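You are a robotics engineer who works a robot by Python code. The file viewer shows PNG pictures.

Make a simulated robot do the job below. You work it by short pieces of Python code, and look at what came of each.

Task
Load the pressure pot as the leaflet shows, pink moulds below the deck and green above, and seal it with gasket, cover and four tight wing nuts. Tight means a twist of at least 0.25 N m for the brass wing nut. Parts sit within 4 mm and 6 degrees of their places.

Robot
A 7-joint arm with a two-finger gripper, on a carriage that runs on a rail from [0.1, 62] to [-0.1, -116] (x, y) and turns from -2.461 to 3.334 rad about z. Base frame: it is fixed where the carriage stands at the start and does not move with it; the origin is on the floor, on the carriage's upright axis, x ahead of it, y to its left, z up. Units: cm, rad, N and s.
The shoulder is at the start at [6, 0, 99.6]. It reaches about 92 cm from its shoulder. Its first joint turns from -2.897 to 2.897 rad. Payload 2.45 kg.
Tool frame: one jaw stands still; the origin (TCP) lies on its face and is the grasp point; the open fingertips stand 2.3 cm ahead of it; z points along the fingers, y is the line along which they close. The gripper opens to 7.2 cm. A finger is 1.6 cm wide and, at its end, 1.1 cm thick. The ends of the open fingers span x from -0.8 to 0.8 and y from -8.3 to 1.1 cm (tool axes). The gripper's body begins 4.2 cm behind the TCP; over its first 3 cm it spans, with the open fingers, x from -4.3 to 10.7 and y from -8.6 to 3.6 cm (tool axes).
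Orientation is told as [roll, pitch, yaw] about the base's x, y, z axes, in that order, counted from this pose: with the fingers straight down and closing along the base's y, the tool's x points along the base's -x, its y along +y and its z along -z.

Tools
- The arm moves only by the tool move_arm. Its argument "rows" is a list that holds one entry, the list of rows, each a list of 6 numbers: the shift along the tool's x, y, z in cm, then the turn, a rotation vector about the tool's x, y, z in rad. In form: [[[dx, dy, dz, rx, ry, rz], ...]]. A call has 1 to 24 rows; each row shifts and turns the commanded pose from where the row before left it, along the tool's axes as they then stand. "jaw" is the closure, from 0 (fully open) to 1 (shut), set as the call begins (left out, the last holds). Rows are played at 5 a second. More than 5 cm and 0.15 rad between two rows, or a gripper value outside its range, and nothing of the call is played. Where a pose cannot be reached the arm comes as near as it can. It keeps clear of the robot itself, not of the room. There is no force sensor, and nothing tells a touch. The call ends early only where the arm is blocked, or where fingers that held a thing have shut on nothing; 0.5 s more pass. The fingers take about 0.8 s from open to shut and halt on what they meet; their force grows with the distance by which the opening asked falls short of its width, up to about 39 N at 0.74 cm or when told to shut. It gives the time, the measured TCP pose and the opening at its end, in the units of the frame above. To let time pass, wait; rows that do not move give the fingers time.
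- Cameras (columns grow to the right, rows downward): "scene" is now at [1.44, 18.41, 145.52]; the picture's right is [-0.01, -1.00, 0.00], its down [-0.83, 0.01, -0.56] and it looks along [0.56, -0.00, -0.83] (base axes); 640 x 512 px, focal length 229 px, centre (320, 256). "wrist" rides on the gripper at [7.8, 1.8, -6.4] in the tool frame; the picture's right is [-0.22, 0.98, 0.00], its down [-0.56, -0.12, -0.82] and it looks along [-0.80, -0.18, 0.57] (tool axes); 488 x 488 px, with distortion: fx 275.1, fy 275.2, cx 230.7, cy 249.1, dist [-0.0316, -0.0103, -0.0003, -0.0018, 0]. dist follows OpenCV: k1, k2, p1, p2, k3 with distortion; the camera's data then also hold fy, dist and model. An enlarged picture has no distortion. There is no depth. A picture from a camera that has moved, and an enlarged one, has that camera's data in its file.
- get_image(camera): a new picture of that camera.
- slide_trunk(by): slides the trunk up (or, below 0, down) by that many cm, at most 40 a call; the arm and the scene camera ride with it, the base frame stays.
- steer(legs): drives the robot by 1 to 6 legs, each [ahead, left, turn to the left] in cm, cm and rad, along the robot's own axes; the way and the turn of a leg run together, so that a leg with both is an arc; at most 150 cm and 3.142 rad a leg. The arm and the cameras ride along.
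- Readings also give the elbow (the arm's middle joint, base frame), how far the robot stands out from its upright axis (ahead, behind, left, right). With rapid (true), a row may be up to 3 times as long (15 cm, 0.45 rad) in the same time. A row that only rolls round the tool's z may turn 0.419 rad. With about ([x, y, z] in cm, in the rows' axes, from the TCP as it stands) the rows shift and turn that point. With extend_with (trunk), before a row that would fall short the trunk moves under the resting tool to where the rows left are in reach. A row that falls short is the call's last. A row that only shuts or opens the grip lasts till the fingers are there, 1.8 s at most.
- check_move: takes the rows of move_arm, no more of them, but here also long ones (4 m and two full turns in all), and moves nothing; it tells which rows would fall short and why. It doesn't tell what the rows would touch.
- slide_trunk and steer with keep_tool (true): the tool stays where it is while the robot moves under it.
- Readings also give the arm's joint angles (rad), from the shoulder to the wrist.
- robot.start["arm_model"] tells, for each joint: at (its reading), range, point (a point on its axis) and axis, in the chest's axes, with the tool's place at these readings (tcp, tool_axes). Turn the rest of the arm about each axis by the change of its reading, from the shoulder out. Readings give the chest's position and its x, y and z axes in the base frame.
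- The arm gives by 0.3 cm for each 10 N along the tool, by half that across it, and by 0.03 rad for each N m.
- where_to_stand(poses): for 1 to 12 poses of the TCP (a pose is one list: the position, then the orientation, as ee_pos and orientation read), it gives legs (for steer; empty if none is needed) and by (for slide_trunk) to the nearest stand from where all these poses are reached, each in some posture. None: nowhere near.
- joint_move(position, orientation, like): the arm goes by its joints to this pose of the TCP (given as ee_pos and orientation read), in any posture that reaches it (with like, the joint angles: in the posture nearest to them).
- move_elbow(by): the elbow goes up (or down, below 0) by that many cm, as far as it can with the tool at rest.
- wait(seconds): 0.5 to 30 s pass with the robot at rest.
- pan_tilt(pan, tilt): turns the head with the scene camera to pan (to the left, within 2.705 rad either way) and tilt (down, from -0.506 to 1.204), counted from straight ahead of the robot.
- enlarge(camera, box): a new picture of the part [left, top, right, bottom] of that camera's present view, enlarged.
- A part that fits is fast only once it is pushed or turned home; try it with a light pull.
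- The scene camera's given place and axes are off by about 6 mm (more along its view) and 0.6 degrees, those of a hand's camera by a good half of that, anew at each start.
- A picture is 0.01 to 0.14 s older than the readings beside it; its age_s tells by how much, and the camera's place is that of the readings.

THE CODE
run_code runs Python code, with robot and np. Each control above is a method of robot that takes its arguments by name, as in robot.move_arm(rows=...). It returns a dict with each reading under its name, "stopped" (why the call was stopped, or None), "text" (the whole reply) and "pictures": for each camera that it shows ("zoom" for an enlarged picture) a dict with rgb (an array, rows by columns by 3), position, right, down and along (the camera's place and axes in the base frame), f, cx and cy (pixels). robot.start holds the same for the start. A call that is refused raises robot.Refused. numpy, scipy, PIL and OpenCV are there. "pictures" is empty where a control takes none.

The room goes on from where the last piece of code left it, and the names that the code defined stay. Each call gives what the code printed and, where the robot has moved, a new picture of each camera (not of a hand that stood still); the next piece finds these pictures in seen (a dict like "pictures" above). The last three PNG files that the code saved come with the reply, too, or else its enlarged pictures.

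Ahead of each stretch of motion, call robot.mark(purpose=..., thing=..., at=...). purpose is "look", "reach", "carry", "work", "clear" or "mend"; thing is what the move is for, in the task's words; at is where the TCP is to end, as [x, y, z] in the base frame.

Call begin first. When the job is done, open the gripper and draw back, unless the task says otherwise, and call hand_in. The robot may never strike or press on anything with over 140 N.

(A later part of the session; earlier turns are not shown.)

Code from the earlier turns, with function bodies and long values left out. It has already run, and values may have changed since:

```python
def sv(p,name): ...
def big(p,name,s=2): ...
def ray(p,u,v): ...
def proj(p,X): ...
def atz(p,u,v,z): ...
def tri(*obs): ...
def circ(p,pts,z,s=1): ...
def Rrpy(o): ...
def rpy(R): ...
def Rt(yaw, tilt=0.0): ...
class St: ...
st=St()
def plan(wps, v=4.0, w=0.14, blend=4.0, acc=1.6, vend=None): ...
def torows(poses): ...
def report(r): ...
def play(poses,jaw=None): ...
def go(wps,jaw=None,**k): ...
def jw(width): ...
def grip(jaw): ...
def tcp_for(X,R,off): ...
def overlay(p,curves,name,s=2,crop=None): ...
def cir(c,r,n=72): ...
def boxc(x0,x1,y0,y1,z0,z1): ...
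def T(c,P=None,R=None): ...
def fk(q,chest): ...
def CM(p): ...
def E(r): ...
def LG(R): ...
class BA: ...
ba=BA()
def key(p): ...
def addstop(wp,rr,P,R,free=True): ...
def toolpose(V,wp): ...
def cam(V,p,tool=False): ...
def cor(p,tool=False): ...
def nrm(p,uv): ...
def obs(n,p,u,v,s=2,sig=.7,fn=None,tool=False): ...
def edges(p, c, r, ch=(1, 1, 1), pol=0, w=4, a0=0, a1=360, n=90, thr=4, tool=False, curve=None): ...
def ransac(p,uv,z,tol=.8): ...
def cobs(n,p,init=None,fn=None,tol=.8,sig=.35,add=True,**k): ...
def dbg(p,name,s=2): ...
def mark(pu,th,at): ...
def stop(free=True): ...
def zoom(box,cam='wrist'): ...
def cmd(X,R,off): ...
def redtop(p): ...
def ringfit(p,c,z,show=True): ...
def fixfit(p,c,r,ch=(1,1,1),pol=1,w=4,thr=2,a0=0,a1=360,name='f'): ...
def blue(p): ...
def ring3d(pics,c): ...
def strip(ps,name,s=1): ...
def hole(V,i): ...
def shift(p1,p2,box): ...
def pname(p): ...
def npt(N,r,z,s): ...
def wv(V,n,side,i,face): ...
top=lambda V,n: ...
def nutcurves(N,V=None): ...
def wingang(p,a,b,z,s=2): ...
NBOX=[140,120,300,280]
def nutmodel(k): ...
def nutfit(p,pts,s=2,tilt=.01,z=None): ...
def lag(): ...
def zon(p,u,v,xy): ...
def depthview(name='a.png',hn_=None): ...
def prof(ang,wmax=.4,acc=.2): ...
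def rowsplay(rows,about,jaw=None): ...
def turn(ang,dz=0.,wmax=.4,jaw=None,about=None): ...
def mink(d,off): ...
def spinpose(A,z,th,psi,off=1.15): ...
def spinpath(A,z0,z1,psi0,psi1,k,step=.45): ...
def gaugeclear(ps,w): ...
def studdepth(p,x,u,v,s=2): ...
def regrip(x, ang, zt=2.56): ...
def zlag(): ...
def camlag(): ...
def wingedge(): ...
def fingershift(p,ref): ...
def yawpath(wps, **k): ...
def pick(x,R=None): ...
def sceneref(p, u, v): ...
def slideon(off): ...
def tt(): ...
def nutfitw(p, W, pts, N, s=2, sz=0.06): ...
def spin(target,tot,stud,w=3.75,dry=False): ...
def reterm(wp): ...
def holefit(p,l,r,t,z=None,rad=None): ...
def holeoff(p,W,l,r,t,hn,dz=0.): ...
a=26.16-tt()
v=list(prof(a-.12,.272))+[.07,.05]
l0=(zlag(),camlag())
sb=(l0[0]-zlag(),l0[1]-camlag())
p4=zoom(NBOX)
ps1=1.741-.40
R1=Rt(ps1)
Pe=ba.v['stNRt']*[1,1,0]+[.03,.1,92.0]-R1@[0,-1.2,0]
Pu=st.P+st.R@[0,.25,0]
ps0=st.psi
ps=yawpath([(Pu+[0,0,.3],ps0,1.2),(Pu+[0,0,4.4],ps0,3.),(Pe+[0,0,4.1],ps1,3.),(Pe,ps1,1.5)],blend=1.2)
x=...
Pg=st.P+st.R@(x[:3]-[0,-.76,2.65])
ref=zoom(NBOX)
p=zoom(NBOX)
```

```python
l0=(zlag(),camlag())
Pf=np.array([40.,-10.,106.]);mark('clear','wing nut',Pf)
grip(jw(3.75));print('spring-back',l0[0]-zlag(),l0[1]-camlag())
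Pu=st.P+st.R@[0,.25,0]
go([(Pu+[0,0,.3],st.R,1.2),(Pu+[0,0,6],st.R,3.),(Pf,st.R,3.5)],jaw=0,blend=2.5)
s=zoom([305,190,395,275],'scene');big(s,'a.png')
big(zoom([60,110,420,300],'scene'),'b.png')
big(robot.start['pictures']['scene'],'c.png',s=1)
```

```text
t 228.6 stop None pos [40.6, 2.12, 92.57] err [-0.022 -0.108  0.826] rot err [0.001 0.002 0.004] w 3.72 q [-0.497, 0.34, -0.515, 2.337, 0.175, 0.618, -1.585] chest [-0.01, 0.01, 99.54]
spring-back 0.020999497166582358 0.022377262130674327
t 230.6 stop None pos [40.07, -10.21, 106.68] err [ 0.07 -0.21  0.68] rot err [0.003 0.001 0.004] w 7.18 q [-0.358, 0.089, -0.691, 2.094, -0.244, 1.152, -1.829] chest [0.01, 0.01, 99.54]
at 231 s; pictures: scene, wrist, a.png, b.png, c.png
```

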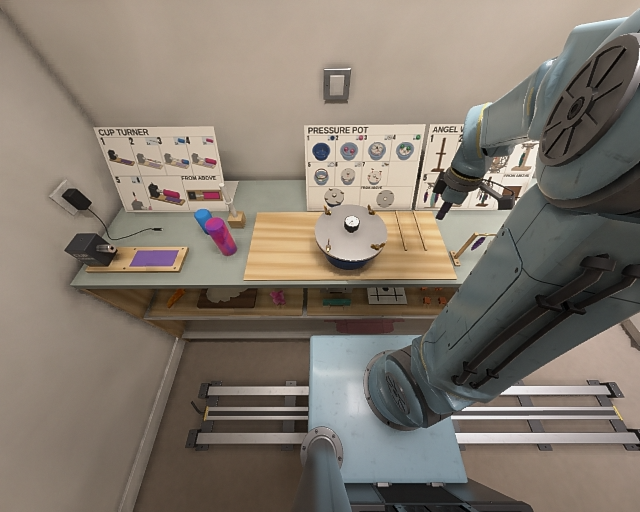

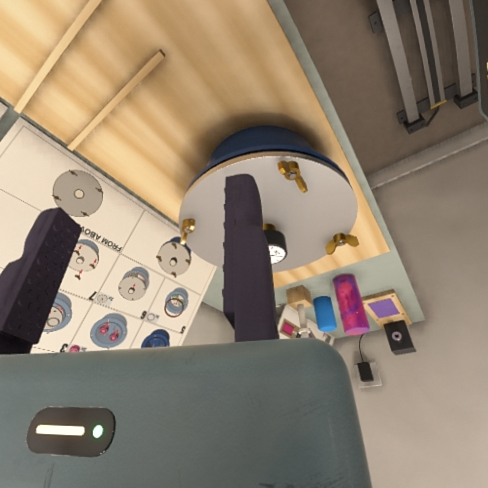

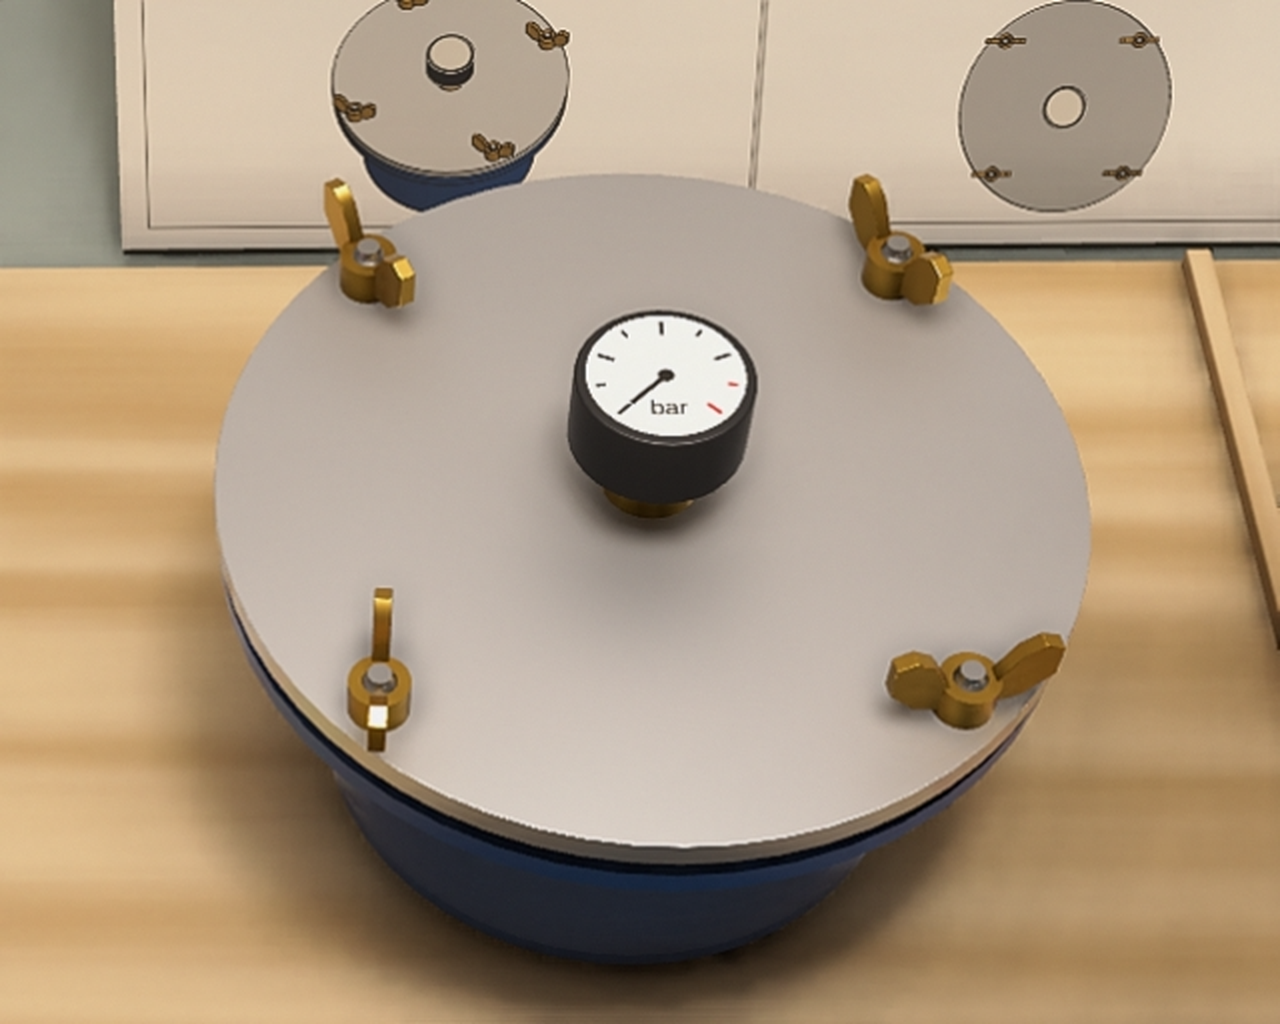

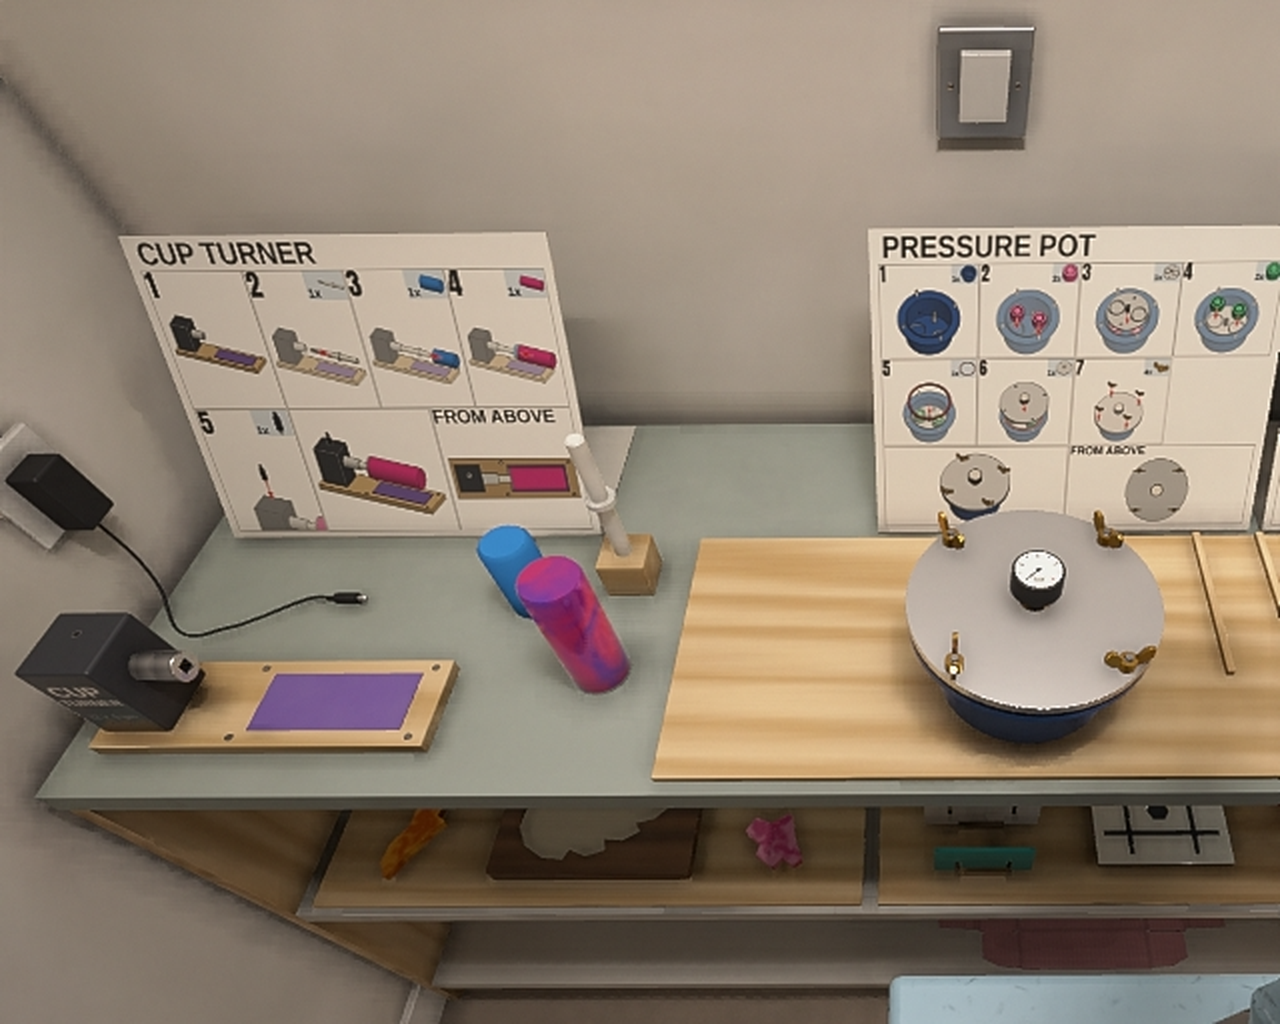

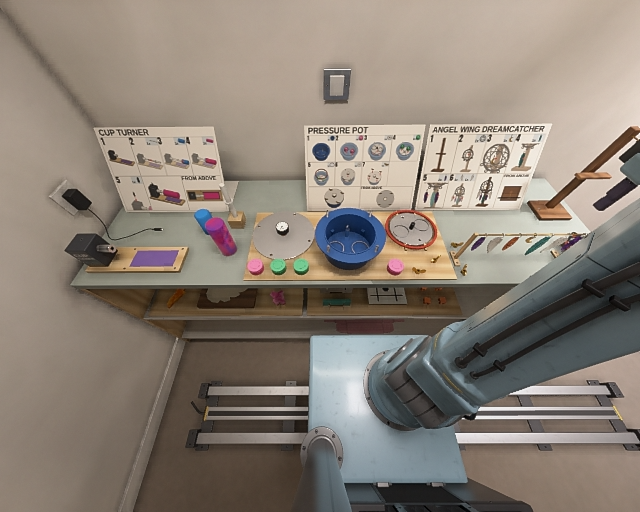

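Request:
hand_in()

```text
Handed in.
```

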